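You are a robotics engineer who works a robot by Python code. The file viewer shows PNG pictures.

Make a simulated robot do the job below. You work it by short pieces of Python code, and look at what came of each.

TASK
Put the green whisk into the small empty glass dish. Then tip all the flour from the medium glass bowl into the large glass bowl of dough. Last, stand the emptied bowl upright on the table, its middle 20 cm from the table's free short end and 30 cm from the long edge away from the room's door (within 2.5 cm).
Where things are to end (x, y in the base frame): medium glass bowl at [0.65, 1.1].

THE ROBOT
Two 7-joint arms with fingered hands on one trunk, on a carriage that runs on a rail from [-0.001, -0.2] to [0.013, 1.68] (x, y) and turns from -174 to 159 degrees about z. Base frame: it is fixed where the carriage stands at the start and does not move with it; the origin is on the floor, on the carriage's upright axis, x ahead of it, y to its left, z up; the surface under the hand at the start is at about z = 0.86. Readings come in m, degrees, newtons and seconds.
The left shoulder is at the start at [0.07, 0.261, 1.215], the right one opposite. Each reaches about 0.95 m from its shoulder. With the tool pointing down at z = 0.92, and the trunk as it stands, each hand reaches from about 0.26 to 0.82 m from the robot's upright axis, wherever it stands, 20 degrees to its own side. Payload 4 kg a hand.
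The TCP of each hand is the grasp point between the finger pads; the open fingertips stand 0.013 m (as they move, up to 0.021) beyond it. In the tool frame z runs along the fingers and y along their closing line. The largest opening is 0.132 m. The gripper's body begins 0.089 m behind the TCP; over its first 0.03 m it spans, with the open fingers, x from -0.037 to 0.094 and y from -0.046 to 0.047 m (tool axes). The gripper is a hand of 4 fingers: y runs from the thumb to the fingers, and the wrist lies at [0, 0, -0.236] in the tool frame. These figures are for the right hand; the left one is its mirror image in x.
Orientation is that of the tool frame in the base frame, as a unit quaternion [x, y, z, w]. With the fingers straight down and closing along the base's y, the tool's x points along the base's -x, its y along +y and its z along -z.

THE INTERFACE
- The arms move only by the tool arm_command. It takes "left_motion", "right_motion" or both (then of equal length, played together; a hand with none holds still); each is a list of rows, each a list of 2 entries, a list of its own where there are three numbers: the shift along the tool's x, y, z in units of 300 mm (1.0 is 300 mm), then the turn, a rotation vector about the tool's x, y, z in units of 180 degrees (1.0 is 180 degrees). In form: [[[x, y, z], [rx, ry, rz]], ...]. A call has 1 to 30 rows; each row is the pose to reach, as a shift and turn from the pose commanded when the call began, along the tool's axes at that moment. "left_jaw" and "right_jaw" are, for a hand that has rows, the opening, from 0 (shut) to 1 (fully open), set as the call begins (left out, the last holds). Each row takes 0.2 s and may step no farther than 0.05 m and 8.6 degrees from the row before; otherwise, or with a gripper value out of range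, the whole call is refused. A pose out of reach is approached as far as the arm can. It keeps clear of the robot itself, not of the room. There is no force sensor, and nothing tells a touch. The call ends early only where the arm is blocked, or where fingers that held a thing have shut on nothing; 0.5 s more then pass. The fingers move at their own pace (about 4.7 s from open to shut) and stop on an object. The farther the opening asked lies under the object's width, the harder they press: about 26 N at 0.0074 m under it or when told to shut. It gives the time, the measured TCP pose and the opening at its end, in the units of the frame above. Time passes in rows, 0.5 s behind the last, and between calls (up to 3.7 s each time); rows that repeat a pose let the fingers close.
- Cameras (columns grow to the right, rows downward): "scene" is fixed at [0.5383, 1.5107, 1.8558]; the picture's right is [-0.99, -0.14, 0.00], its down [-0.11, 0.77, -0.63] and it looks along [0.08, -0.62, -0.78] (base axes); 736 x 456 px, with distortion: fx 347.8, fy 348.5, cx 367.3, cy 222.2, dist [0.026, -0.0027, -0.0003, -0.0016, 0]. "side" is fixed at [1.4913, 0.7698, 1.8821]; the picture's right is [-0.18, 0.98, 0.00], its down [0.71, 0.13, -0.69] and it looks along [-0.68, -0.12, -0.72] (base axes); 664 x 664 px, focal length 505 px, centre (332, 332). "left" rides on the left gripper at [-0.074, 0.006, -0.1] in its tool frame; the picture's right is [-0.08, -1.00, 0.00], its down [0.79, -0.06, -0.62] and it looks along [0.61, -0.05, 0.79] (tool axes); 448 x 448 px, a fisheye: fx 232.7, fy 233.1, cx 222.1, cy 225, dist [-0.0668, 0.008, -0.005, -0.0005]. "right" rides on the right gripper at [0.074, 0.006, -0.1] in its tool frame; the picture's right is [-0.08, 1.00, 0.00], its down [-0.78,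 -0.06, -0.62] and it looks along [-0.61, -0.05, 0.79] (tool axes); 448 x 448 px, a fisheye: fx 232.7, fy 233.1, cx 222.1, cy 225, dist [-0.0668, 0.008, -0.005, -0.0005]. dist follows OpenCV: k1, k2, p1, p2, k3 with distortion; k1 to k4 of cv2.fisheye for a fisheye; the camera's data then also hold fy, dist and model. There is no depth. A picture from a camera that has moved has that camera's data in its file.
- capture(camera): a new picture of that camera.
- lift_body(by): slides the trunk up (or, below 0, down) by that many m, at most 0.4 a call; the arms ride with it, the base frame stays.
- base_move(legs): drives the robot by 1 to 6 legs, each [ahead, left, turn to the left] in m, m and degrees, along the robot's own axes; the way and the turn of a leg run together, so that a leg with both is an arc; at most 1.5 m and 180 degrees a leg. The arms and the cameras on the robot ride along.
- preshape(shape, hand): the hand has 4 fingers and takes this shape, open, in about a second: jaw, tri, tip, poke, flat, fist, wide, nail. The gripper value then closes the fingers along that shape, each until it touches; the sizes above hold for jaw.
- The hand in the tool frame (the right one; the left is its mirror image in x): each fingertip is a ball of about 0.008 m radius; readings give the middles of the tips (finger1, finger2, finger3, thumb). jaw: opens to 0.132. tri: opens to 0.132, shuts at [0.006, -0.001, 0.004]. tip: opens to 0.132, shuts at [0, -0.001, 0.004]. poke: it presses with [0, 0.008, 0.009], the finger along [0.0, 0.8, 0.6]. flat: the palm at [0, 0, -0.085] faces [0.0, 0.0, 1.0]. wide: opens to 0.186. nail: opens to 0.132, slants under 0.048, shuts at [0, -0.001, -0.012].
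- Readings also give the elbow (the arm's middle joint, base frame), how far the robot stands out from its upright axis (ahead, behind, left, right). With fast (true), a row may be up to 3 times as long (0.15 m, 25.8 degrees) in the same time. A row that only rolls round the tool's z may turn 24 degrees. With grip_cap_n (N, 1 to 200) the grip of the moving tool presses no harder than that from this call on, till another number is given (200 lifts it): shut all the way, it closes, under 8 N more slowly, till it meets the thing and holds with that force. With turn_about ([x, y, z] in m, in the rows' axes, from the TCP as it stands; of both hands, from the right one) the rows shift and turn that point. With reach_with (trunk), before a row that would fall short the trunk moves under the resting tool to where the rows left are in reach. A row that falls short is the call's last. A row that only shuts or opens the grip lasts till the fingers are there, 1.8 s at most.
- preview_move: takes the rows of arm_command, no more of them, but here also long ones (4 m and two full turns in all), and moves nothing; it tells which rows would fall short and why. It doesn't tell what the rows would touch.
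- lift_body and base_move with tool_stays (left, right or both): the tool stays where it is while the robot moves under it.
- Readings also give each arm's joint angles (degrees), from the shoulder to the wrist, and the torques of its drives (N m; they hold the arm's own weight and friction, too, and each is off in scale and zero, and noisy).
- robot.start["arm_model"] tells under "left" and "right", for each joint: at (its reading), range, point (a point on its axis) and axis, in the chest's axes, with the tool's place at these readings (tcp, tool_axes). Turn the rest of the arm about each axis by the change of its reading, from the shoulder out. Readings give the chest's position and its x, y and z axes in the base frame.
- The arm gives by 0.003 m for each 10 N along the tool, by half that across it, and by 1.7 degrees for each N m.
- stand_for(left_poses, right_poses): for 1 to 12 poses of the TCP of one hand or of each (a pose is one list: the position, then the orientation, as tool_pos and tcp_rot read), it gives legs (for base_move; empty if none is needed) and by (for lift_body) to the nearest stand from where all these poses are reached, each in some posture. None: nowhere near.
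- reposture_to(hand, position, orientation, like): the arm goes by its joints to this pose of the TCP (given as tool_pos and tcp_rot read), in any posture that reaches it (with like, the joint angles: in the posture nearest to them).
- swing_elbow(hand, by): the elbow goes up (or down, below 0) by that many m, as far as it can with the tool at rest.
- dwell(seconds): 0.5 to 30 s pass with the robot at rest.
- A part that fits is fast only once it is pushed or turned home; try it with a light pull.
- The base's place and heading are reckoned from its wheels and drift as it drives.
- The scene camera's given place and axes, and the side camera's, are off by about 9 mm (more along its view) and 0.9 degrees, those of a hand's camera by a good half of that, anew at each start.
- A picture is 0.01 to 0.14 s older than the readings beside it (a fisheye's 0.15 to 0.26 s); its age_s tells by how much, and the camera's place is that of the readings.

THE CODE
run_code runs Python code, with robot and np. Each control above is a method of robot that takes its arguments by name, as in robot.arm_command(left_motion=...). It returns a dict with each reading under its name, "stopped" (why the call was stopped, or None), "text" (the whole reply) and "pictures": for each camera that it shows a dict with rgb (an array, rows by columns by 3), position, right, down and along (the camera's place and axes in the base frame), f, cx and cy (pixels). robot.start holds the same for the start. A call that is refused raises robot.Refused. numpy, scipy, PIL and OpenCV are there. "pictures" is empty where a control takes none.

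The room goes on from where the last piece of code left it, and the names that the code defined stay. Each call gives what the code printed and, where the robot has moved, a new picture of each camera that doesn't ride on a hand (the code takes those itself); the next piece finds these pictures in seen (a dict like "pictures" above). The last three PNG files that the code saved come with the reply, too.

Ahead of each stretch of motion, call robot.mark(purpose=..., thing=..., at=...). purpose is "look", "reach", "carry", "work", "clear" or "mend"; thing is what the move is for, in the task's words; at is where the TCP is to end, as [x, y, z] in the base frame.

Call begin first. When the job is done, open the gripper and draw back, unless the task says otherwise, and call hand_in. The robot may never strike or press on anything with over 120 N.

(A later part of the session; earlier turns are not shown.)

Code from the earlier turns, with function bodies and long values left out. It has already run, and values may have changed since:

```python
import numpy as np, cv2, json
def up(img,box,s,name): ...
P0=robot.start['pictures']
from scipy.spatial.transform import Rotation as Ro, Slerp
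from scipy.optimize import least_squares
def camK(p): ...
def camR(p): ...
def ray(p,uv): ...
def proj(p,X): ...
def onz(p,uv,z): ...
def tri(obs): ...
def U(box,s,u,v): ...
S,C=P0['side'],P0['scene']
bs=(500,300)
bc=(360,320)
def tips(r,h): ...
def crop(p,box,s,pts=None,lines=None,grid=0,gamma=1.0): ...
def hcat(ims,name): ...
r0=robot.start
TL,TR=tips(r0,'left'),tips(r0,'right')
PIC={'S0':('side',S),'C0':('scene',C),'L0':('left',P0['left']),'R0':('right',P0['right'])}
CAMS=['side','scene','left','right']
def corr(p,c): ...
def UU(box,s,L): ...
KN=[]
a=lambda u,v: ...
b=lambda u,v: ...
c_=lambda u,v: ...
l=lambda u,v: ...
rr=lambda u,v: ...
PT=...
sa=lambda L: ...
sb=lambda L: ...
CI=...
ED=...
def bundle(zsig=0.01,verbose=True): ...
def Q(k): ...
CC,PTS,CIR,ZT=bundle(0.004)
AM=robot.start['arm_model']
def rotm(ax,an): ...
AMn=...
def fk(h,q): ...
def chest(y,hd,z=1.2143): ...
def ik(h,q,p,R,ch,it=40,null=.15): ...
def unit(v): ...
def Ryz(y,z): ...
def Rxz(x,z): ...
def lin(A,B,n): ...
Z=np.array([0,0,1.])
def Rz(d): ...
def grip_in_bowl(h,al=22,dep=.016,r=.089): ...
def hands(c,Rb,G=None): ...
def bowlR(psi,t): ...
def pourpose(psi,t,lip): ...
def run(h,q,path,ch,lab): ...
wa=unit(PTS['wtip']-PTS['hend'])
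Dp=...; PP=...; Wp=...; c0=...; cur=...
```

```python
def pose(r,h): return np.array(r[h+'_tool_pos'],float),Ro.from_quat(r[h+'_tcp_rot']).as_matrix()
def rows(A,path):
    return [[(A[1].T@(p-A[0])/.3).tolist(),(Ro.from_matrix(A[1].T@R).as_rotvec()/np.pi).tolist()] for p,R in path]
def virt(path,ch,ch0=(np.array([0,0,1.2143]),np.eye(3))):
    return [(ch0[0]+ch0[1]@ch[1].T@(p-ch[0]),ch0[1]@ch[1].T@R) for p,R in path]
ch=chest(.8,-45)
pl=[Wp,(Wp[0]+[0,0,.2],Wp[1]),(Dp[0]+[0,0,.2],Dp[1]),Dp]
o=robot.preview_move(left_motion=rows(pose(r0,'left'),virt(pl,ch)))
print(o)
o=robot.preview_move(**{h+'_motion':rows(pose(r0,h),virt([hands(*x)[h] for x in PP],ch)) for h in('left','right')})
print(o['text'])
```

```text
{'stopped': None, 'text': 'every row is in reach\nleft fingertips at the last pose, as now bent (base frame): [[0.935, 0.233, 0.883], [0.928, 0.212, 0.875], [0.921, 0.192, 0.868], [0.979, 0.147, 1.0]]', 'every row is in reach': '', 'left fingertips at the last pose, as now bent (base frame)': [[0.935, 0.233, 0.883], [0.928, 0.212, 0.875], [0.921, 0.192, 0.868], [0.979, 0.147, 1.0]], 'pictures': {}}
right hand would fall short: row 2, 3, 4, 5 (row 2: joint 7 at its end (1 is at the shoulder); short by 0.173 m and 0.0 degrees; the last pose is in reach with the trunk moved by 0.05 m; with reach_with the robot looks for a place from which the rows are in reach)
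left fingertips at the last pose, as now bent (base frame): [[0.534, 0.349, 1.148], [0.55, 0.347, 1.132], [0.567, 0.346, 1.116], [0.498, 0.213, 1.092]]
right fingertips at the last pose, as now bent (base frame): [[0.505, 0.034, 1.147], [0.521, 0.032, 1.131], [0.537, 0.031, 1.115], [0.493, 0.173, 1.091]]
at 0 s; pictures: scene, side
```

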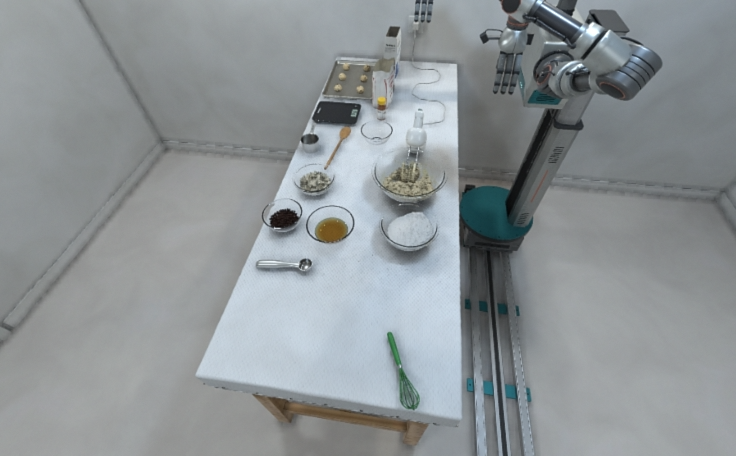

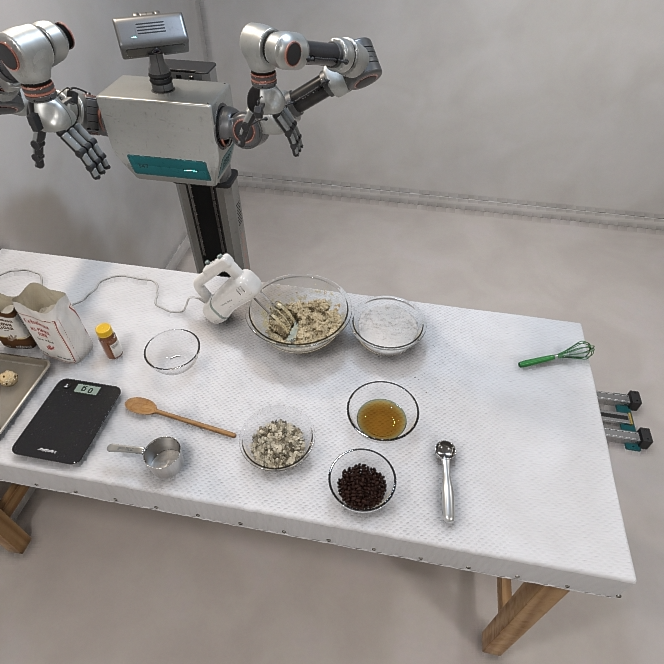

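```python
import itertools,time
My=np.diag([1,-1,1.]);Mx=np.diag([-1,1,1.])
qt=np.radians([58,87,-71,103,-72,74,-85]);pL,RL,PL,_=fk('left',qt)
for sg in itertools.product([1,-1],repeat=4):
    s=np.array([1,1,sg[0],1,sg[1],sg[2],sg[3]]);pR,RR,PR,_=fk('right',qt*s)
    if np.linalg.norm(My@pL-pR)<.03: print(s,np.degrees(Ro.from_matrix((My@RL@Mx).T@RR).as_rotvec()))
t=time.time()
for by,hd,cz,psi in[(.8,-45,1.2143,-50),(.8,-35,1.2143,-50),(.8,-40,1.3,-50),(.75,-35,1.28,-45)]:
    ch=chest(by,hd,cz);print(by,hd,cz,psi)
    PP=[(c0,bowlR(psi,0))]+[pourpose(psi,t,[.545,.525,z]) for t,z in[(0,1.11),(45,1.06),(90,1.02),(135,1.03)]]
    for h in('left','right'):
        q=ik(h,qt if h=='left' else np.radians([70,30,-90,105,-106,60,40]),*hands(*PP[0])[h],ch,it=100)[0];print(h,np.degrees(q).round())
        for A,B in zip(PP[:-1],PP[1:]): q=run(h,q,[hands(*x)[h] for x in lin(A,B,8)],ch,'pour')
```

```text
[1 1 1 1 1 1 1] [ 0.0115 -0.0037  0.0089]
[ 1  1  1  1  1  1 -1] [ -0.004   -0.0175 170.0089]
0.8 -45 1.2143 -50
left [ 52.  87. -65. 103. -72.  74. -84.]
   left pour err 0.0000 margin 22 step 11 [ 97.  38. -90.  51. -67.  93. -79.] elbow [0.6  0.86 1.25] wrist [0.75 0.56 1.32]
   left pour err 0.0000 margin 28 step 8 [ 87.  63. -77.  97. -89.  52. -71.] elbow [0.6  1.02 1.21] wrist [0.63 0.7  1.28]
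   left pour err 0.0000 margin 18 step 24 [  15.   68.  -12.  125. -142.   18.  -55.] elbow [0.53 1.13 1.08] wrist [0.55 0.8  1.12]
   left pour err 0.0000 margin 21 step 22 [  11.   65.  -37.  109. -124.  -54. -108.] elbow [0.51 1.13 1.05] wrist [0.54 0.81 0.95]
right [ 83.  -9. -93.  82. -99.  65.   7.]
   right pour err 0.0000 margin 18 step 9 [ 97.   2. -88.  45. -72.  80. -43.] elbow [0.14 0.31 1.26] wrist [0.47 0.33 1.32]
   right pour err 0.0000 margin 28 step 8 [ 107.   13.  -95.   90. -116.   61.   -6.] elbow [0.09 0.28 1.32] wrist [0.36 0.47 1.28]
   right pour err 0.0000 margin 3 step 8 [ 121.   -9. -121.  116. -161.   91.   43.] elbow [0.16 0.4  1.39] wrist [0.27 0.57 1.12]
   right pour err 0.2119 margin -0 step 6 [ 109.  -23. -147.  109. -164.  115.   54.] elbow [0.22 0.45 1.3 ] wrist [0.25 0.52 0.97]
0.8 -35 1.2143 -50
left [ 70.  70. -78.  95. -76.  80. -83.]
   left pour err 0.0000 margin 20 step 16 [ 97.  17. -93.  31. -63.  95. -89.] elbow [0.56 0.83 1.26] wrist [0.75 0.56 1.32]
   left pour err 0.0000 margin 27 step 12 [ 89.  47. -79.  88. -87.  51. -75.] elbow [0.58 1.02 1.21] wrist [0.63 0.7  1.28]
   left pour err 0.0000 margin 29 step 13 [  38.   55.  -36.  115. -131.   19.  -72.] elbow [0.51 1.12 1.05] wrist [0.55 0.8  1.12]
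   left pour err 0.0000 margin 29 step 13 [  38.   56.  -63.  102. -123.  -53. -107.] elbow [0.51 1.13 1.04] wrist [0.54 0.81 0.95]
right [  85.    2.  -94.   91. -101.   65.   16.]
   right pour err 0.0000 margin 30 step 7 [ 97.  20. -87.  61. -75.  79. -33.] elbow [0.15 0.26 1.26] wrist [0.47 0.33 1.32]
   right pour err 0.0000 margin 40 step 7 [ 107.   25.  -95.  100. -119.   67.   -0.] elbow [0.11 0.25 1.32] wrist [0.36 0.47 1.28]
   right pour err 0.0000 margin 8 step 7 [ 124.   -4. -127.  123. -156.   98.   49.] elbow [0.2 0.4 1.4] wrist [0.27 0.57 1.12]
   right pour err 0.1991 margin -0 step 7 [ 107.  -23. -147.  115. -164.  115.   54.] elbow [0.28 0.49 1.29] wrist [0.25 0.57 0.96]
0.8 -40 1.3 -50
left [ 52.  75. -72.  95. -78.  70. -87.]
   left pour err 0.0000 margin 27 step 11 [ 88.  29. -87.  46. -71.  88. -84.] elbow [0.59 0.85 1.29] wrist [0.75 0.56 1.32]
   left pour err 0.0000 margin 33 step 9 [ 78.  55. -77.  93. -94.  45. -74.] elbow [0.59 1.03 1.26] wrist [0.63 0.7  1.28]
   left pour err 0.0000 margin 31 step 15 [  15.   54.  -24.  112. -124.    9.  -89.] elbow [0.49 1.12 1.09] wrist [0.55 0.8  1.12]
   left pour err 0.0000 margin 33 step 12 [  30.   57.  -65.   93. -126.  -66. -108.] elbow [0.52 1.1  1.11] wrist [0.54 0.81 0.95]
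right [  73.   -3.  -95.   83. -109.   62.    8.]
   right pour err 0.0000 margin 23 step 7 [ 88.  12. -86.  56. -80.  74. -38.] elbow [0.14 0.28 1.29] wrist [0.47 0.33 1.32]
   right pour err 0.0000 margin 35 step 7 [  99.   18.  -97.   97. -129.   63.    3.] elbow [0.11 0.26 1.35] wrist [0.36 0.47 1.28]
   right pour err 0.0000 margin 0 step 8 [ 113.  -13. -133.  115. -164.   99.   53.] elbow [0.22 0.42 1.42] wrist [0.27 0.57 1.12]
   right pour err 0.2367 margin -0 step 6 [  92.  -23. -147.  100. -164.  115.   55.] elbow [0.25 0.46 1.29] wrist [0.26 0.59 0.97]
0.75 -35 1.28 -45
left [ 53.  76. -71.  97. -78.  71. -87.]
   left pour err 0.0000 margin 27 step 10 [ 90.  32. -88.  53. -70.  88. -79.] elbow [0.58 0.87 1.28] wrist [0.74 0.58 1.32]
   left pour err 0.0000 margin 33 step 8 [ 81.  57. -77.  98. -95.  46. -68.] elbow [0.57 1.03 1.25] wrist [0.62 0.71 1.28]
   left pour err 0.0000 margin 24 step 16 [  12.   52.  -17.  118. -130.   15.  -85.] elbow [0.44 1.12 1.06] wrist [0.53 0.8  1.12]
   left pour err 0.0000 margin 27 step 13 [  25.   58.  -59.  100. -126.  -61. -110.] elbow [0.47 1.11 1.09] wrist [0.52 0.81 0.95]
right [  76.   -4.  -95.   84. -107.   63.   10.]
   right pour err 0.0000 margin 23 step 6 [ 90.  16. -86.  63. -79.  75. -34.] elbow [0.17 0.23 1.28] wrist [0.49 0.33 1.32]
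   right pour err 0.0000 margin 37 step 7 [ 101.   21.  -97.  102. -127.   65.    4.] elbow [0.14 0.21 1.35] wrist [0.36 0.45 1.28]
   right pour err 0.0000 margin 3 step 8 [ 116.  -13. -132.  120. -161.  101.   54.] elbow [0.24 0.39 1.42] wrist [0.27 0.54 1.12]
   right pour err 0.2484 margin -0 step 6 [  95.  -23. -147.  107. -164.  115.   55.] elbow [0.28 0.43 1.28] wrist [0.25 0.56 0.97]
at 0 s; pictures: none, as the robot has not moved
```

```python
def grip_in_bowl(h,al=None,dep=.022,r=.087):
    s=1 if h=='left' else -1;a=np.radians(al if al is not None else AL[h])
    z=np.array([0,-s*np.sin(a),-np.cos(a)]);R=Ryz([0,1,0],z)
    return np.array([0,s*r,-dep])-R@np.array([0,-.001,.0045]),R
for by,hd,cz,psi,aL in[(.75,-45,1.2143,-50,30),(.75,-35,1.2143,-50,30),(.75,-40,1.2143,-58,28),(.75,-40,1.3,-55,28)]:
    AL={'left':aL,'right':22}
    ch=chest(by,hd,cz);print(by,hd,cz,psi)
    PP=[(c0,bowlR(psi,0))]+[pourpose(psi,t,[.545,.525,z]) for t,z in[(0,1.11),(45,1.06),(90,1.03),(135,1.05)]]
    for h in('left','right'):
        q=ik(h,qt if h=='left' else np.radians([89,-7,-102,105,74,-60,33]),*hands(*PP[0])[h],ch,it=100)[0];print(h,np.degrees(q).round())
        for A,B in zip(PP[:-1],PP[1:]): q=run(h,q,[hands(*x)[h] for x in lin(A,B,8)],ch,'pour')
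    t=time.time()
    o=robot.preview_move(**{h+'_motion':rows(pose(r0,h),virt([hands(*x)[h] for x in [(c0+[0,0,.15],PP[0][1])]+PP+PP[-2:0:-1]],ch)) for h in('left','right')})
    print(o['text'].split('\nleft fing')[0],time.time()-t)
pq=lambda A:list(map(float,A[0]))+list(map(float,Ro.from_matrix(A[1]).as_quat()))
print(robot.stand_for(left_poses=[pq(Wp),pq(Dp)]))
```

```text
0.75 -45 1.2143 -50
left [  42.   95.  -65.  100.  -58.   69. -101.]
   left pour err 0.0000 margin 22 step 9 [ 91.  47. -83.  59. -64.  93. -80.] elbow [0.61 0.87 1.22] wrist [0.77 0.58 1.3 ]
   left pour err 0.0000 margin 28 step 6 [ 78.  71. -71.  98. -74.  49. -88.] elbow [0.59 1.02 1.19] wrist [0.67 0.71 1.26]
   left pour err 0.0000 margin 26 step 34 [  -3.   59.    4.  118.  -75.   19. -132.] elbow [0.48 1.1  1.02] wrist [0.58 0.8  1.13]
   left pour err 0.0765 margin 0 step 15 [  23.  -20.   56.  109.  -81.   93. -172.] elbow [0.28 0.7  0.89] wrist [0.57 0.81 0.99]
right [ 77. -13. -95. 102.  66. -72.  33.]
   right pour err 0.0000 margin 13 step 7 [ 96.   3. -81.  76.  97. -79. -11.] elbow [0.14 0.26 1.26] wrist [0.47 0.34 1.31]
   right pour err 0.0000 margin 28 step 7 [ 97.   9. -95. 110.  46. -75.  16.] elbow [0.11 0.23 1.26] wrist [0.36 0.47 1.27]
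   right pour err 0.0000 margin 19 step 12 [ 70.   4. -99. 114. -22. -95.   1.] elbow [0.12 0.27 1.08] wrist [0.28 0.57 1.13]
   right pour err 0.0000 margin 24 step 12 [ 39.   5. -82.  96. -94. -64.  -4.] elbow [0.04 0.35 0.92] wrist [0.27 0.58 0.98]
left hand would fall short: row 6, 7 (row 6: joint 7 at its end (1 is at the shoulder); short by 0.027 m and 16.0 degrees; another posture of the arm reaches the last pose; with reach_with the robot looks for a place from which the rows are in reach) 1.52876877784729
0.75 -35 1.2143 -50
left [ 60.  76. -72.  93. -67.  79. -95.]
   left pour err 0.0000 margin 22 step 12 [ 94.  28. -90.  44. -59.  93. -88.] elbow [0.58 0.85 1.24] wrist [0.77 0.58 1.3 ]
   left pour err 0.0000 margin 28 step 8 [ 81.  54. -73.  88. -74.  51. -90.] elbow [0.57 1.02 1.19] wrist [0.67 0.71 1.26]
   left pour err 0.0000 margin 33 step 16 [  26.   57.  -28.  111.  -73.   17. -133.] elbow [0.49 1.1  1.03] wrist [0.58 0.8  1.13]
   left pour err 0.1024 margin 0 step 14 [  20.  -21.   40.  102.  -81.   87. -172.] elbow [0.27 0.75 0.89] wrist [0.57 0.81 0.99]
right [ 78.  -3. -96. 110.  63. -72.  41.]
   right pour err 0.0000 margin 24 step 6 [ 95.  19. -82.  90.  96. -78.  -3.] elbow [0.16 0.21 1.25] wrist [0.47 0.34 1.31]
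   right pour err 0.0000 margin 25 step 7 [ 98.  21. -97. 119.  45. -80.  21.] elbow [0.14 0.2  1.26] wrist [0.36 0.47 1.27]
   right pour err 0.0000 margin 11 step 13 [  69.   13.  -98.  121.  -24. -103.   -0.] elbow [0.16 0.26 1.08] wrist [0.28 0.57 1.13]
   right pour err 0.0000 margin 18 step 14 [ 33.  13. -76. 103. -96. -65.  -9.] elbow [0.06 0.33 0.91] wrist [0.27 0.58 0.98]
left hand would fall short: row 3, 4, 5, 6, 7, 8, 9 (row 3: joint 1, 2 at its end (1 is at the shoulder); short by 0.051 m and 0.0 degrees; another posture of the arm reaches the last pose; with reach_with the robot looks for a place from which the rows are in reach)
right hand would fall short: row 6, 7 (row 6: joint 3, 6 at its end (1 is at the shoulder); short by 0.055 m and 32.0 degrees; another posture of the arm reaches the last pose; with reach_with the robot looks for a place from which the rows are in reach) 2.5191032886505127
0.75 -40 1.2143 -58
left [  57.   81.  -71.   94.  -68.   81. -101.]
   left pour err 0.0000 margin 19 step 11 [ 96.  32. -92.  45. -59.  96. -93.] elbow [0.59 0.82 1.25] wrist [0.77 0.55 1.3 ]
   left pour err 0.0000 margin 25 step 8 [ 80.  58. -72.  88. -70.  54. -98.] elbow [0.59 1.   1.19] wrist [0.68 0.69 1.27]
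   left pour err 0.0000 margin 31 step 15 [  15.   51.  -10.  109.  -70.   30. -141.] elbow [0.48 1.06 0.99] wrist [0.61 0.79 1.13]
   left pour err 0.0740 margin 0 step 12 [  25.  -18.   49.  100.  -80.   94. -172.] elbow [0.3  0.72 0.9 ] wrist [0.61 0.81 0.99]
right [ 78. -10. -97. 108.  61. -74.  49.]
   right pour err 0.0000 margin 18 step 7 [ 96.  14. -83.  91.  94. -77.   6.] elbow [0.13 0.22 1.26] wrist [0.45 0.35 1.31]
   right pour err 0.0000 margin 27 step 6 [ 103.   13. -100.  117.   48.  -82.   30.] elbow [0.14 0.23 1.29] wrist [0.36 0.49 1.27]
   right pour err 0.0000 margin 0 step 10 [  93.   -1. -118.  119.    1. -115.   28.] elbow [0.2  0.29 1.22] wrist [0.29 0.6  1.13]
   right pour err 0.0023 margin 0 step 22 [ 34.   3. -79.  96. -97. -70. -14.] elbow [0.06 0.38 0.91] wrist [0.28 0.61 0.98]
left hand would fall short: row 3, 5, 6, 7, 8, 9 (row 3: joint 1, 2 at its end (1 is at the shoulder); short by 0.031 m and 0.0 degrees; another posture of the arm reaches the last pose; with reach_with the robot looks for a place from which the rows are in reach)
right hand would fall short: row 6, 7 (row 6: the arm would meet the robot's body; short by 0.057 m and 34.0 degrees; another posture of the arm reaches the last pose; with reach_with the robot looks for a place from which the rows are in reach) 2.409306526184082
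0.75 -40 1.3 -55
left [  45.   78.  -69.   90.  -69.   71. -104.]
   left pour err 0.0000 margin 26 step 10 [ 86.  35. -86.  50. -66.  89. -91.] elbow [0.6  0.84 1.28] wrist [0.77 0.56 1.3 ]
   left pour err 0.0000 margin 32 step 7 [ 69.  60. -69.  91. -75.  46. -98.] elbow [0.58 1.01 1.23] wrist [0.67 0.69 1.27]
   left pour err 0.0000 margin 21 step 16 [   5.   36.   -1.  106.  -76.   36. -151.] elbow [0.41 1.04 1.  ] wrist [0.6  0.8  1.13]
   left pour err 0.1414 margin 0 step 12 [  22.  -21.   55.   91.  -81.  101. -172.] elbow [0.27 0.72 0.98] wrist [0.59 0.81 0.99]
right [ 62.  -8. -97. 101.  49. -75.  37.]
   right pour err 0.0000 margin 18 step 6 [ 86.  14. -83.  91.  86. -74.   2.] elbow [0.14 0.22 1.28] wrist [0.46 0.34 1.31]
   right pour err 0.0000 margin 29 step 7 [ 87.  14. -99. 115.  33. -83.  25.] elbow [0.14 0.22 1.27] wrist [0.36 0.48 1.27]
   right pour err 0.0000 margin 15 step 13 [ 45.   5. -89. 107. -44. -90.  -9.] elbow [0.09 0.33 1.04] wrist [0.28 0.59 1.13]
   right pour err 0.0000 margin 27 step 11 [  29.    6.  -80.   87. -105.  -71.    1.] elbow [0.03 0.38 0.98] wrist [0.28 0.6  0.98]
left hand would fall short: row 3, 5, 6, 7, 8, 9 (row 3: joint 1, 2 at its end (1 is at the shoulder); short by 0.044 m and 0.0 degrees; another posture of the arm reaches the last pose; with reach_with the robot looks for a place from which the rows are in reach)
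right hand would fall short: row 6, 7 (row 6: joint 3, 6 at its end (1 is at the shoulder); short by 0.062 m and 37.0 degrees; another posture of the arm reaches the last pose; with reach_with the robot looks for a place from which the rows are in reach) 2.548520803451538
{'stopped': None, 'text': 'legs: [[0.0039, 0.5177, 0.0], [0.0, 0.0, -30.0]]\nby: -0.1', 'legs': [[0.0039, 0.5177, 0.0], [0.0, 0.0, -30.0]], 'by': -0.1, 'pictures': {}}
at 0 s; pictures: scene, side
```

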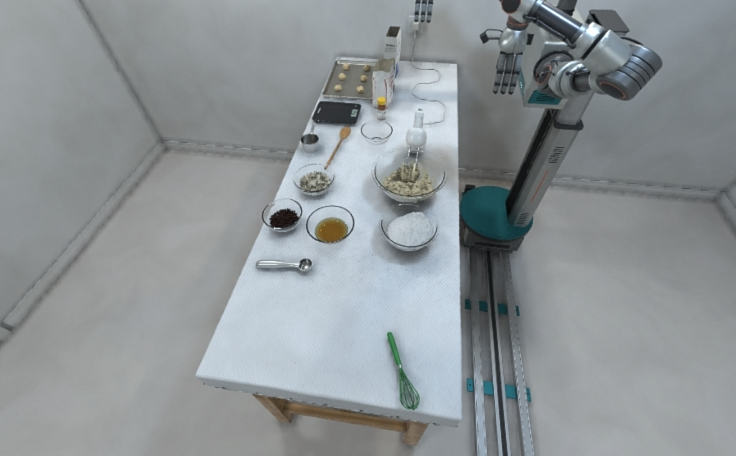

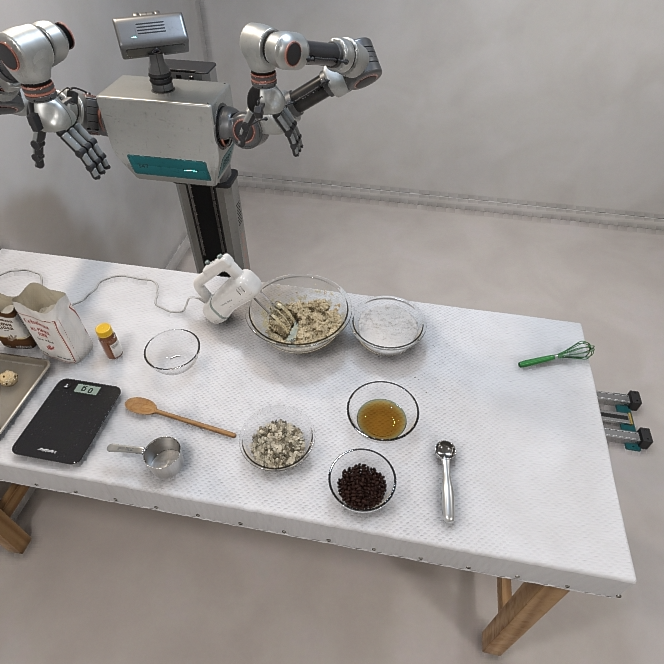

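```python
def grip_in_bowl(h,al=None,dep=.022,r=.087):
    s=1 if h=='left' else -1;a=np.radians(al if al is not None else AL[h])
    z=np.array([0,-s*np.sin(a),-np.cos(a)]);R=Ryz([0,-s,0],z)
    return np.array([0,s*r,-dep])-R@np.array([0,-.001,.0045]),R
mir=lambda path:[(My@p,My@R@Mx) for p,R in path]
Bc=np.array([.549,.51,0])
def pourkeys(psi):
    f=Rz(psi)[:,0]
    return [(c0,bowlR(psi,0))]+[pourpose(psi,t,Bc+[0,.012,z]+f*o) for t,z,o in[(0,1.09,-.09),(25,1.07,-.02),(50,1.04,.01),(90,1.02,.02),(115,1.04,.02),(135,1.05,.02)]]
for by,hd,cz,psi,aL in[(.9,-35,1.2143,-40,20),(.85,-35,1.2143,-40,20),(.8,-35,1.2143,-38,20),(.95,-35,1.2143,-42,20)]:
    AL={'left':aL,'right':20}
    ch=chest(by,hd,cz);print(by,hd,cz,psi)
    PP=pourkeys(psi)
    for h in('left','right'):
        q=ik(h,np.radians([80,30,-95,105,70,-60,10]),*hands(*PP[0])[h],ch,it=100)[0];print(h,np.degrees(q).round())
        for i,j in[(0,2),(2,4),(4,6)]: q=run(h,q,[hands(*x)[h] for A,B in zip(PP[i:j],PP[i+1:j+1]) for x in lin(A,B,4)],ch,'pour')
        pa=virt([hands(*x)[h] for x in [(c0+[0,0,.15],PP[0][1])]+PP+PP[-2:0:-1]],ch)
        o=robot.preview_move(right_motion=rows(pose(r0,'right'),mir(pa) if h=='left' else pa))
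        print('   >>',o['text'].split('\nright fing')[0])
```

```text
0.9 -35 1.2143 -40
left [ 74.  61. -80. 119.  94. -74. -39.]
   left pour err 0.0000 margin 29 step 14 [ 92.  27. -81.  87.  83. -70. -39.] elbow [0.58 0.99 1.23] wrist [0.65 0.66 1.3 ]
   left pour err 0.0000 margin 32 step 18 [ 51.  37. -67. 111. -20. -41. -12.] elbow [0.54 1.09 1.03] wrist [0.52 0.77 1.12]
   left pour err 0.0000 margin 35 step 21 [  41.   36.  -61.   94. -111.  -46.   48.] elbow [0.51 1.11 0.98] wrist [0.51 0.78 0.98]
   >> every row is in reach
right [ 78.  15. -90. 109.  75. -71.  10.]
   right pour err 0.0000 margin 32 step 9 [ 93.  30. -84.  95.  77. -70. -23.] elbow [0.1  0.32 1.23] wrist [0.43 0.4  1.3 ]
   right pour err 0.0000 margin 29 step 16 [ 59.  37. -79. 114. -24. -59.  -3.] elbow [0.03 0.33 1.06] wrist [0.3  0.51 1.12]
   right pour err 0.0000 margin 31 step 10 [ 43.  34. -70.  97. -97. -56.  27.] elbow [-0.    0.36  0.98] wrist [0.29 0.52 0.98]
   >> every row is in reach
0.85 -35 1.2143 -40
left [ 72.  68. -78. 122.  95. -74. -43.]
   left pour err 0.0000 margin 27 step 12 [ 92.  35. -80.  96.  84. -70. -37.] elbow [0.59 0.99 1.23] wrist [0.65 0.66 1.3 ]
   left pour err 0.0000 margin 25 step 18 [ 48.  44. -65. 117. -21. -40. -11.] elbow [0.53 1.09 1.03] wrist [0.52 0.77 1.12]
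   left pour err 0.0000 margin 28 step 21 [  36.   43.  -57.  101. -113.  -45.   50.] elbow [0.5  1.11 0.99] wrist [0.51 0.78 0.98]
   >> every row is in reach
right [ 78.  10. -91. 109.  73. -71.  16.]
   right pour err 0.0000 margin 34 step 9 [ 94.  28. -85.  99.  75. -71. -15.] elbow [0.11 0.28 1.24] wrist [0.43 0.4  1.3 ]
   right pour err 0.0000 margin 26 step 16 [ 62.  32. -85. 116. -25. -68.  -1.] elbow [0.06 0.29 1.06] wrist [0.3  0.51 1.12]
   right pour err 0.0000 margin 29 step 10 [ 43.  30. -73. 100. -95. -58.  19.] elbow [0.02 0.33 0.97] wrist [0.29 0.52 0.98]
   >> every row is in reach
0.8 -35 1.2143 -38
left [ 69.  76. -76. 126.  96. -73. -46.]
   left pour err 0.0000 margin 22 step 10 [ 91.  43. -80. 105.  84. -70. -34.] elbow [0.59 1.   1.23] wrist [0.64 0.66 1.3 ]
   left pour err 0.0000 margin 18 step 19 [ 45.  53. -65. 123. -24. -41.  -5.] elbow [0.53 1.1  1.05] wrist [0.51 0.77 1.12]
   left pour err 0.0000 margin 22 step 16 [  31.   50.  -55.  107. -110.  -48.   49.] elbow [0.49 1.11 1.  ] wrist [0.5  0.77 0.98]
   >> every row is in reach
right [ 79.   4. -92. 107.  72. -71.  18.]
   right pour err 0.0000 margin 33 step 9 [ 95.  24. -86. 102.  74. -71. -11.] elbow [0.13 0.24 1.25] wrist [0.43 0.4  1.3 ]
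   right pour err 0.0000 margin 25 step 16 [ 64.  27. -89. 118. -25. -73.  -1.] elbow [0.09 0.25 1.06] wrist [0.3  0.5  1.12]
   right pour err 0.0000 margin 28 step 10 [ 42.  25. -75. 101. -95. -59.  15.] elbow [0.03 0.3  0.96] wrist [0.29 0.51 0.98]
   >> every row is in reach
0.95 -35 1.2143 -42
left [ 76.  52. -81. 112.  94. -75. -39.]
   left pour err 0.0000 margin 27 step 18 [ 92.  18. -80.  74.  84. -70. -45.] elbow [0.56 0.98 1.23] wrist [0.65 0.66 1.3 ]
   left pour err 0.0000 margin 41 step 18 [ 53.  29. -66. 102. -18. -38. -16.] elbow [0.53 1.09 1.02] wrist [0.52 0.77 1.12]
   left pour err 0.0000 margin 13 step 27 [ 16.  -9. -17.  91. -32.  27. -72.] elbow [0.28 0.99 0.87] wrist [0.52 0.78 0.98]
   >> every row is in reach
right [ 78.  20. -88. 110.  76. -72.   6.]
   right pour err 0.0000 margin 31 step 11 [ 92.  32. -82.  90.  78. -70. -28.] elbow [0.09 0.37 1.23] wrist [0.42 0.41 1.3 ]
   right pour err 0.0000 margin 32 step 17 [ 57.  40. -75. 111. -24. -54.  -3.] elbow [0.01 0.37 1.06] wrist [0.3  0.52 1.12]
   right pour err 0.0000 margin 34 step 11 [ 43.  37. -67.  95. -98. -55.  32.] elbow [-0.02  0.4   0.99] wrist [0.29 0.53 0.98]
   >> every row is in reach
at 0 s; pictures: scene, side
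```

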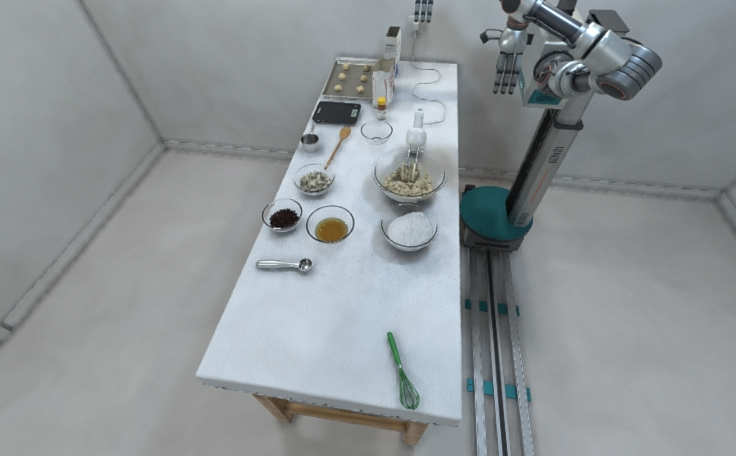

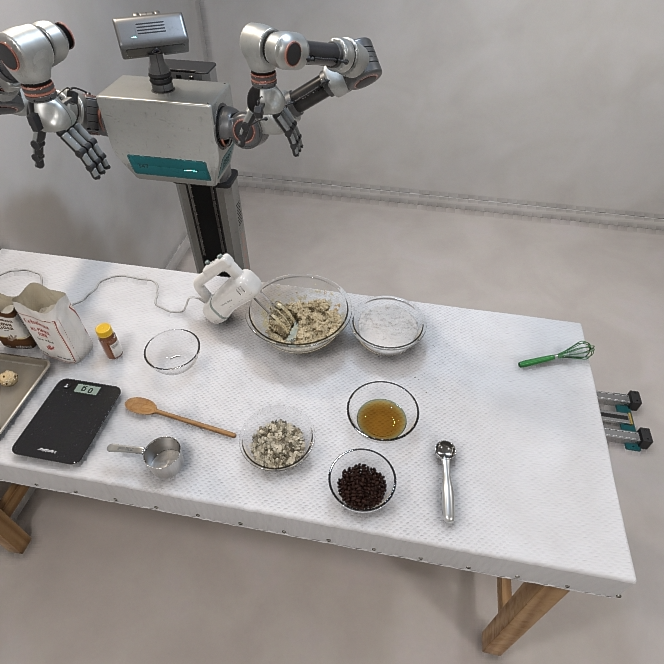

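```python
def dishpose(az,roll,pitch=20,grip=.104,z=.94):
    hdg=Rz(az)[:,0];p=np.radians(pitch);ax=unit(hdg*np.cos(p)-Z*np.sin(p))
    return np.array([.7115,.211,z])-hdg*grip,Rxz(ax,-Z)@rotm([1,0,0],np.radians(roll))
for by,hd,cz,psi,aL in[(.72,-38,1.2143,-38,20),(.7,-33,1.2143,-36,20),(.72,-38,1.26,-38,20)]:
    AL={'left':aL,'right':20}
    ch=chest(by,hd,cz);print(by,hd,cz,psi)
    Dp=dishpose(203,55)
    ql=run('left',AMn['left']['at'].copy(),lin(cur('left',AMn['left']['at']),Wp,12),ch,'whisk');ql=run('left',ql,lin(Wp,Dp,20),ch,'dish')
    pl=[(Wp[0]+[0,0,.15],Wp[1]),Wp,(Wp[0]+[0,0,.2],Wp[1]),(Dp[0]+[0,0,.15],Dp[1]),Dp]
    print('  >>',robot.preview_move(left_motion=rows(pose(r0,'left'),virt(pl,ch)))['text'].split('\nleft fing')[0])
    PP=pourkeys(psi)
    for h in('left','right'):
        q=ik(h,np.radians([80,30,-95,105,70,-60,10]),*hands(*PP[0])[h],ch,it=100)[0];print(h,np.degrees(q).round())
        for i,j in[(0,2),(2,4),(4,6)]: q=run(h,q,[hands(*x)[h] for A,B in zip(PP[i:j],PP[i+1:j+1]) for x in lin(A,B,4)],ch,'pour')
        pa=virt([hands(*x)[h] for x in [(c0+[0,0,.15],PP[0][1])]+PP+PP[-2:0:-1]],ch)
        o=robot.preview_move(right_motion=rows(pose(r0,'right'),mir(pa) if h=='left' else pa))
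        print('   >>',o['text'].split('\nright fing')[0])
```

```text
0.72 -38 1.2143 -38
   left whisk err 0.0000 margin 14 step 17 [  51.  122.  -93.  106.  -83.   53. -137.] elbow [0.32 1.23 1.32] wrist [0.55 1.12 1.11]
   left dish err 0.0000 margin 28 step 16 [  75.   13.  -78.   31. -110.   25.  -18.] elbow [0.54 0.7  1.13] wrist [0.69 0.41 1.07]
  >> every row is in reach
left [ 62.  93. -73. 130. 101. -69. -57.]
   left pour err 0.0000 margin 16 step 9 [ 88.  60. -75. 117.  86. -72. -36.] elbow [0.58 0.99 1.22] wrist [0.64 0.66 1.3 ]
   left pour err 0.0000 margin 9 step 24 [ 37.  74. -62. 130. -37. -36.  15.] elbow [0.51 1.1  1.12] wrist [0.51 0.77 1.12]
   left pour err 0.0000 margin 16 step 14 [  23.   67.  -55.  115. -108.  -60.   52.] elbow [0.49 1.09 1.07] wrist [0.5  0.77 0.98]
   >> every row is in reach
right [ 79. -10. -94. 100.  71. -71.  22.]
   right pour err 0.0000 margin 20 step 8 [ 97.  14. -89. 102.  73. -71.  -2.] elbow [0.15 0.2  1.26] wrist [0.43 0.4  1.3 ]
   right pour err 0.0000 margin 26 step 16 [ 69.  14. -97. 115. -24. -83.   2.] elbow [0.14 0.21 1.08] wrist [0.3  0.5  1.12]
   right pour err 0.0000 margin 30 step 11 [ 42.  14. -80.  98. -94. -61.   7.] elbow [0.06 0.27 0.94] wrist [0.29 0.51 0.98]
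   >> every row is in reach
0.7 -33 1.2143 -36
   left whisk err 0.0000 margin 14 step 16 [  46.  117.  -86.  104.  -83.   55. -138.] elbow [0.31 1.23 1.31] wrist [0.55 1.12 1.11]
   left dish err 0.0000 margin 23 step 18 [  75.    6.  -76.   25. -104.   24.  -29.] elbow [0.51 0.69 1.12] wrist [0.69 0.41 1.07]
  >> every row is in reach
left [ 64.  88. -74. 128. 100. -72. -57.]
   left pour err 0.0000 margin 18 step 9 [ 90.  55. -77. 116.  86. -71. -36.] elbow [0.56 0.99 1.22] wrist [0.64 0.67 1.3 ]
   left pour err 0.0000 margin 10 step 23 [ 38.  68. -61. 130. -33. -35.   7.] elbow [0.48 1.1  1.09] wrist [0.5  0.77 1.12]
   left pour err 0.0000 margin 16 step 14 [  23.   63.  -53.  114. -111.  -55.   53.] elbow [0.46 1.1  1.04] wrist [0.49 0.77 0.98]
   >> every row is in reach
right [ 79.  -7. -94. 103.  70. -72.  24.]
   right pour err 0.0000 margin 23 step 8 [ 97.  18. -89. 107.  72. -72.   1.] elbow [0.18 0.17 1.26] wrist [0.44 0.4  1.3 ]
   right pour err 0.0000 margin 22 step 16 [ 69.  17. -97. 119. -25. -86.   2.] elbow [0.16 0.19 1.08] wrist [0.3  0.49 1.12]
   right pour err 0.0000 margin 27 step 11 [ 39.  17. -79. 101. -95. -61.   4.] elbow [0.08 0.25 0.94] wrist [0.29 0.5  0.98]
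   >> every row is in reach
0.72 -38 1.26 -38
   left whisk err 0.0000 margin 14 step 17 [  44.  117.  -96.  104.  -83.   44. -135.] elbow [0.36 1.22 1.36] wrist [0.55 1.12 1.11]
   left dish err 0.0000 margin 21 step 19 [  71.    9.  -75.   23. -105.   20.  -29.] elbow [0.52 0.69 1.15] wrist [0.69 0.41 1.07]
  >> every row is in reach
left [ 56.  91. -74. 128.  96. -63. -58.]
   left pour err 0.0000 margin 17 step 9 [ 81.  60. -74. 118.  80. -69. -36.] elbow [0.58 1.   1.23] wrist [0.64 0.66 1.3 ]
   left pour err 0.0000 margin 12 step 24 [ 25.  70. -54. 126. -46. -33.  18.] elbow [0.5  1.1  1.13] wrist [0.51 0.77 1.12]
   left pour err 0.0000 margin 20 step 14 [  18.   63.  -53.  109. -114.  -62.   55.] elbow [0.48 1.09 1.09] wrist [0.5  0.77 0.98]
   >> every row is in reach
right [ 71. -10. -95.  98.  65. -72.  19.]
   right pour err 0.0000 margin 20 step 8 [ 91.  14. -90. 103.  67. -70.  -1.] elbow [0.16 0.2  1.27] wrist [0.43 0.4  1.3 ]
   right pour err 0.0000 margin 29 step 16 [ 60.  14. -95. 111. -32. -79.   0.] elbow [0.11 0.23 1.07] wrist [0.3  0.5  1.12]
   right pour err 0.0000 margin 35 step 10 [  39.   14.  -81.   93. -100.  -63.   13.] elbow [0.05 0.28 0.98] wrist [0.29 0.51 0.98]
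   >> every row is in reach
at 0 s; pictures: scene, side
```

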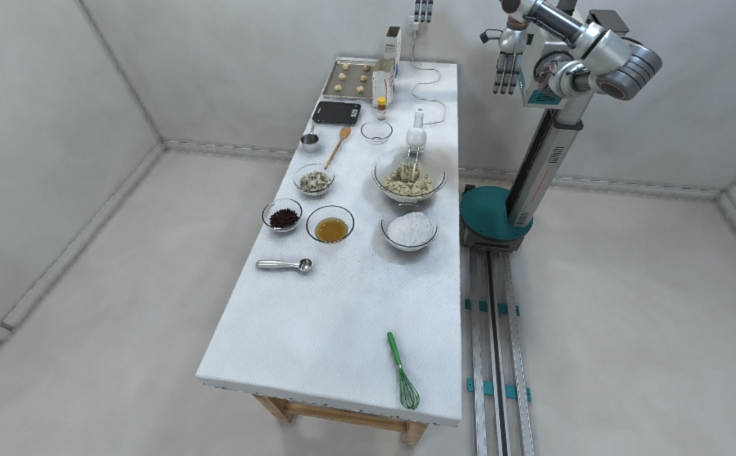

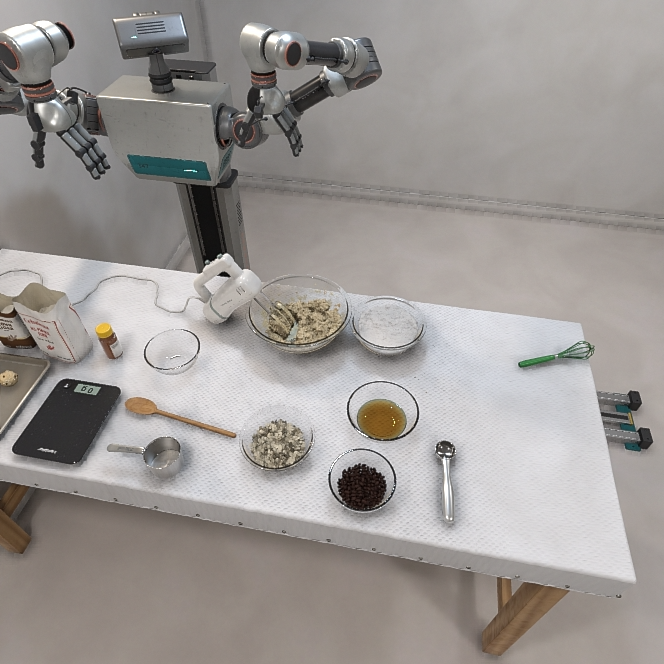

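```python
robot.mark(purpose='reach',thing='green whisk',at=[0.541,1.143,0.872])
r=robot.base_move(legs=[[0.0054,0.72,0.0],[0,0,-38.0]])
print(r['text']); r1=r
def cap(c): return robot.capture(camera=c)['pictures'][c]
P1={c:cap(c) for c in CAMS}
hcat([crop(P1['left'],(0,0,448,448),2),crop(P1['right'],(0,0,448,448),2)],'a.png')
```

```text
time_s: 5.9
left_tool_pos: [0.4717, 0.8534, 1.2805]
left_tcp_rot: [0.321, 0.947, 0.001, -0.001]
left_grip_width: 0.1317
left_shape: jaw
left_fingertips: [[-0.0231, 0.0737, 0.0047], [-0.0004, 0.0738, 0.0036], [0.0232, 0.0741, 0.005], [0.0007, -0.0758, 0.004]]
left_joint angles: [17.8, 119.5, 15.7, 114.6, -48.1, 106.0, -59.8]
left_joint torques: [6.39, 12.09, 5.4, -5.07, 0.78, 0.05, 0.02]
left_elbow: [0.3892, 1.1579, 1.4058]
right_tool_pos: [0.4496, 0.3814, 1.3249]
right_tcp_rot: [0.323, 0.947, 0.0, 0.0]
right_grip_width: 0.1319
right_shape: jaw
right_fingertips: [[0.0229, 0.0738, 0.0057], [0.0002, 0.0741, 0.0056], [-0.023, 0.0741, 0.006], [0.0002, -0.0751, 0.0038]]
right_joint angles: [120.2, 3.8, -74.8, 68.4, 114.3, -115.2, -15.8]
right_joint torques: [27.13, 3.05, 5.33, -1.78, -0.65, -0.08, 0.03]
right_elbow: [0.1529, 0.2821, 1.4085]
trunk travel left (down, up): [-0.692, 0.248]
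robot x, y, heading: [0.0062, 0.7209, -37.7]
stands out: [0.781, 0.804, 1.005, 0.975]
chest position: [0.0043, 0.7221, 1.2149]
chest axes: [[0.7919, -0.6106, 0.0003], [0.6106, 0.7919, -0.0006], [0.0001, 0.0006, 1.0]]
at 6 s; pictures: scene, side, a.png
```

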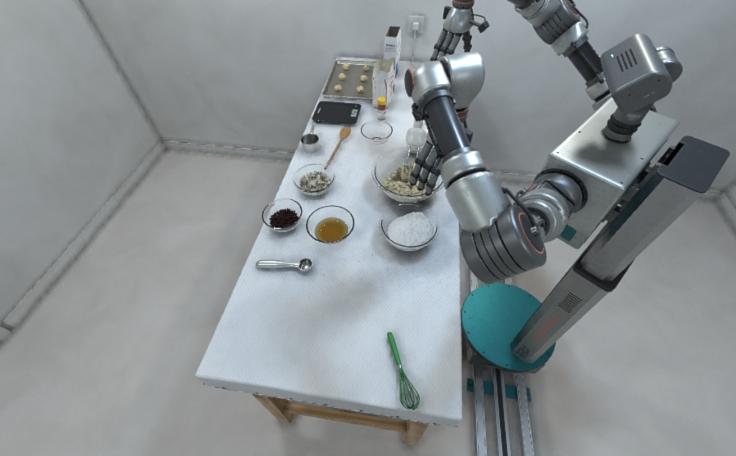

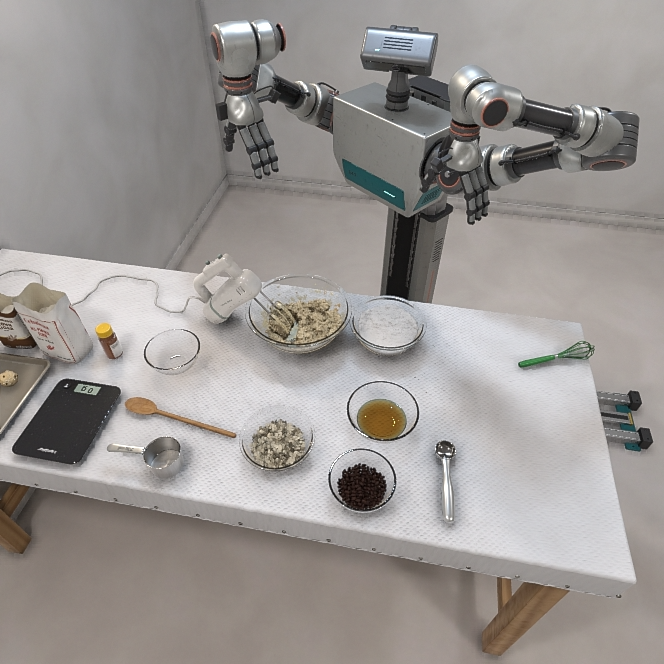

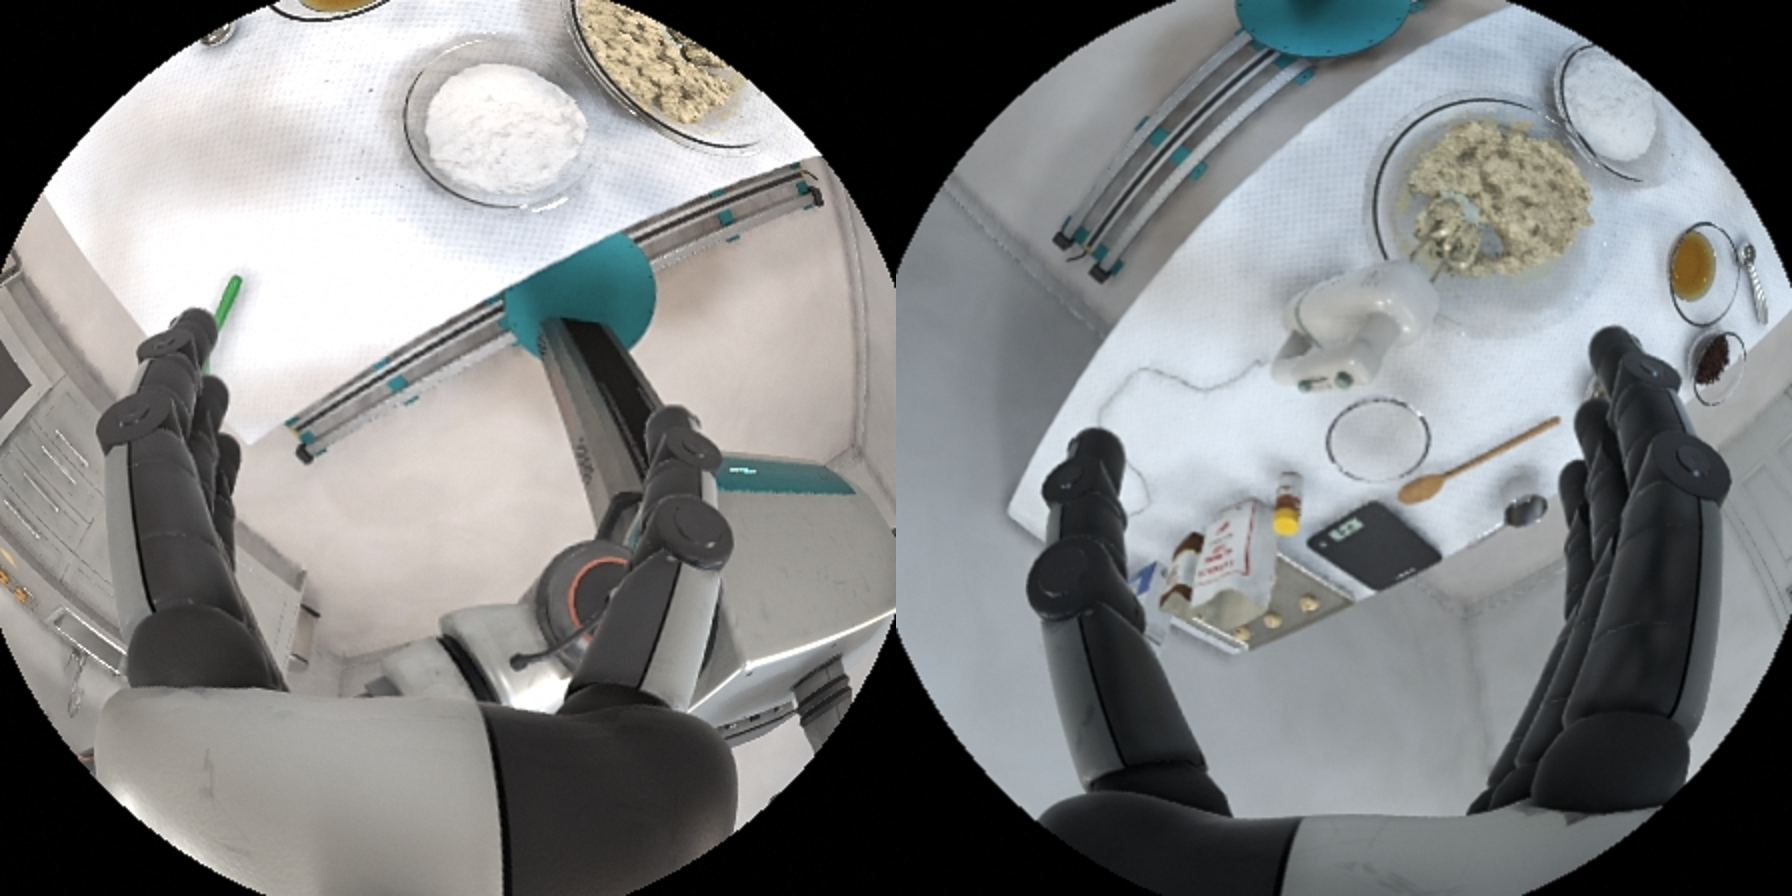

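```python
def circ(c,n=48):
    t=np.linspace(0,2*np.pi,n,endpoint=False);return np.c_[c[0]+c[3]*np.cos(t),c[1]+c[3]*np.sin(t),c[2]+0*t]
for c,k in zip(CAMS,'SCLR'): PIC[k+'1']=(c,P1[c])
AP=np.array(list(PTS.values()));LN=[circ(c) for c in CIR.values()]
T1=np.vstack([tips(r1,'left'),tips(r1,'right')])
crop(Q('L1'),(100,0,420,230),5,AP,LN).save('a.png')
crop(Q('R1'),(170,10,410,310),5,AP,LN).save('b.png')
hcat([crop(Q('S1'),(215,120,290,190),8,T1,gamma=.6),crop(Q('S1'),(415,160,500,235),8,T1,gamma=.6),crop(Q('C1'),(400,140,450,210),10,T1,gamma=.6)],'c.png')
```

```text
at 6 s; pictures: a.png, b.png, c.png
```

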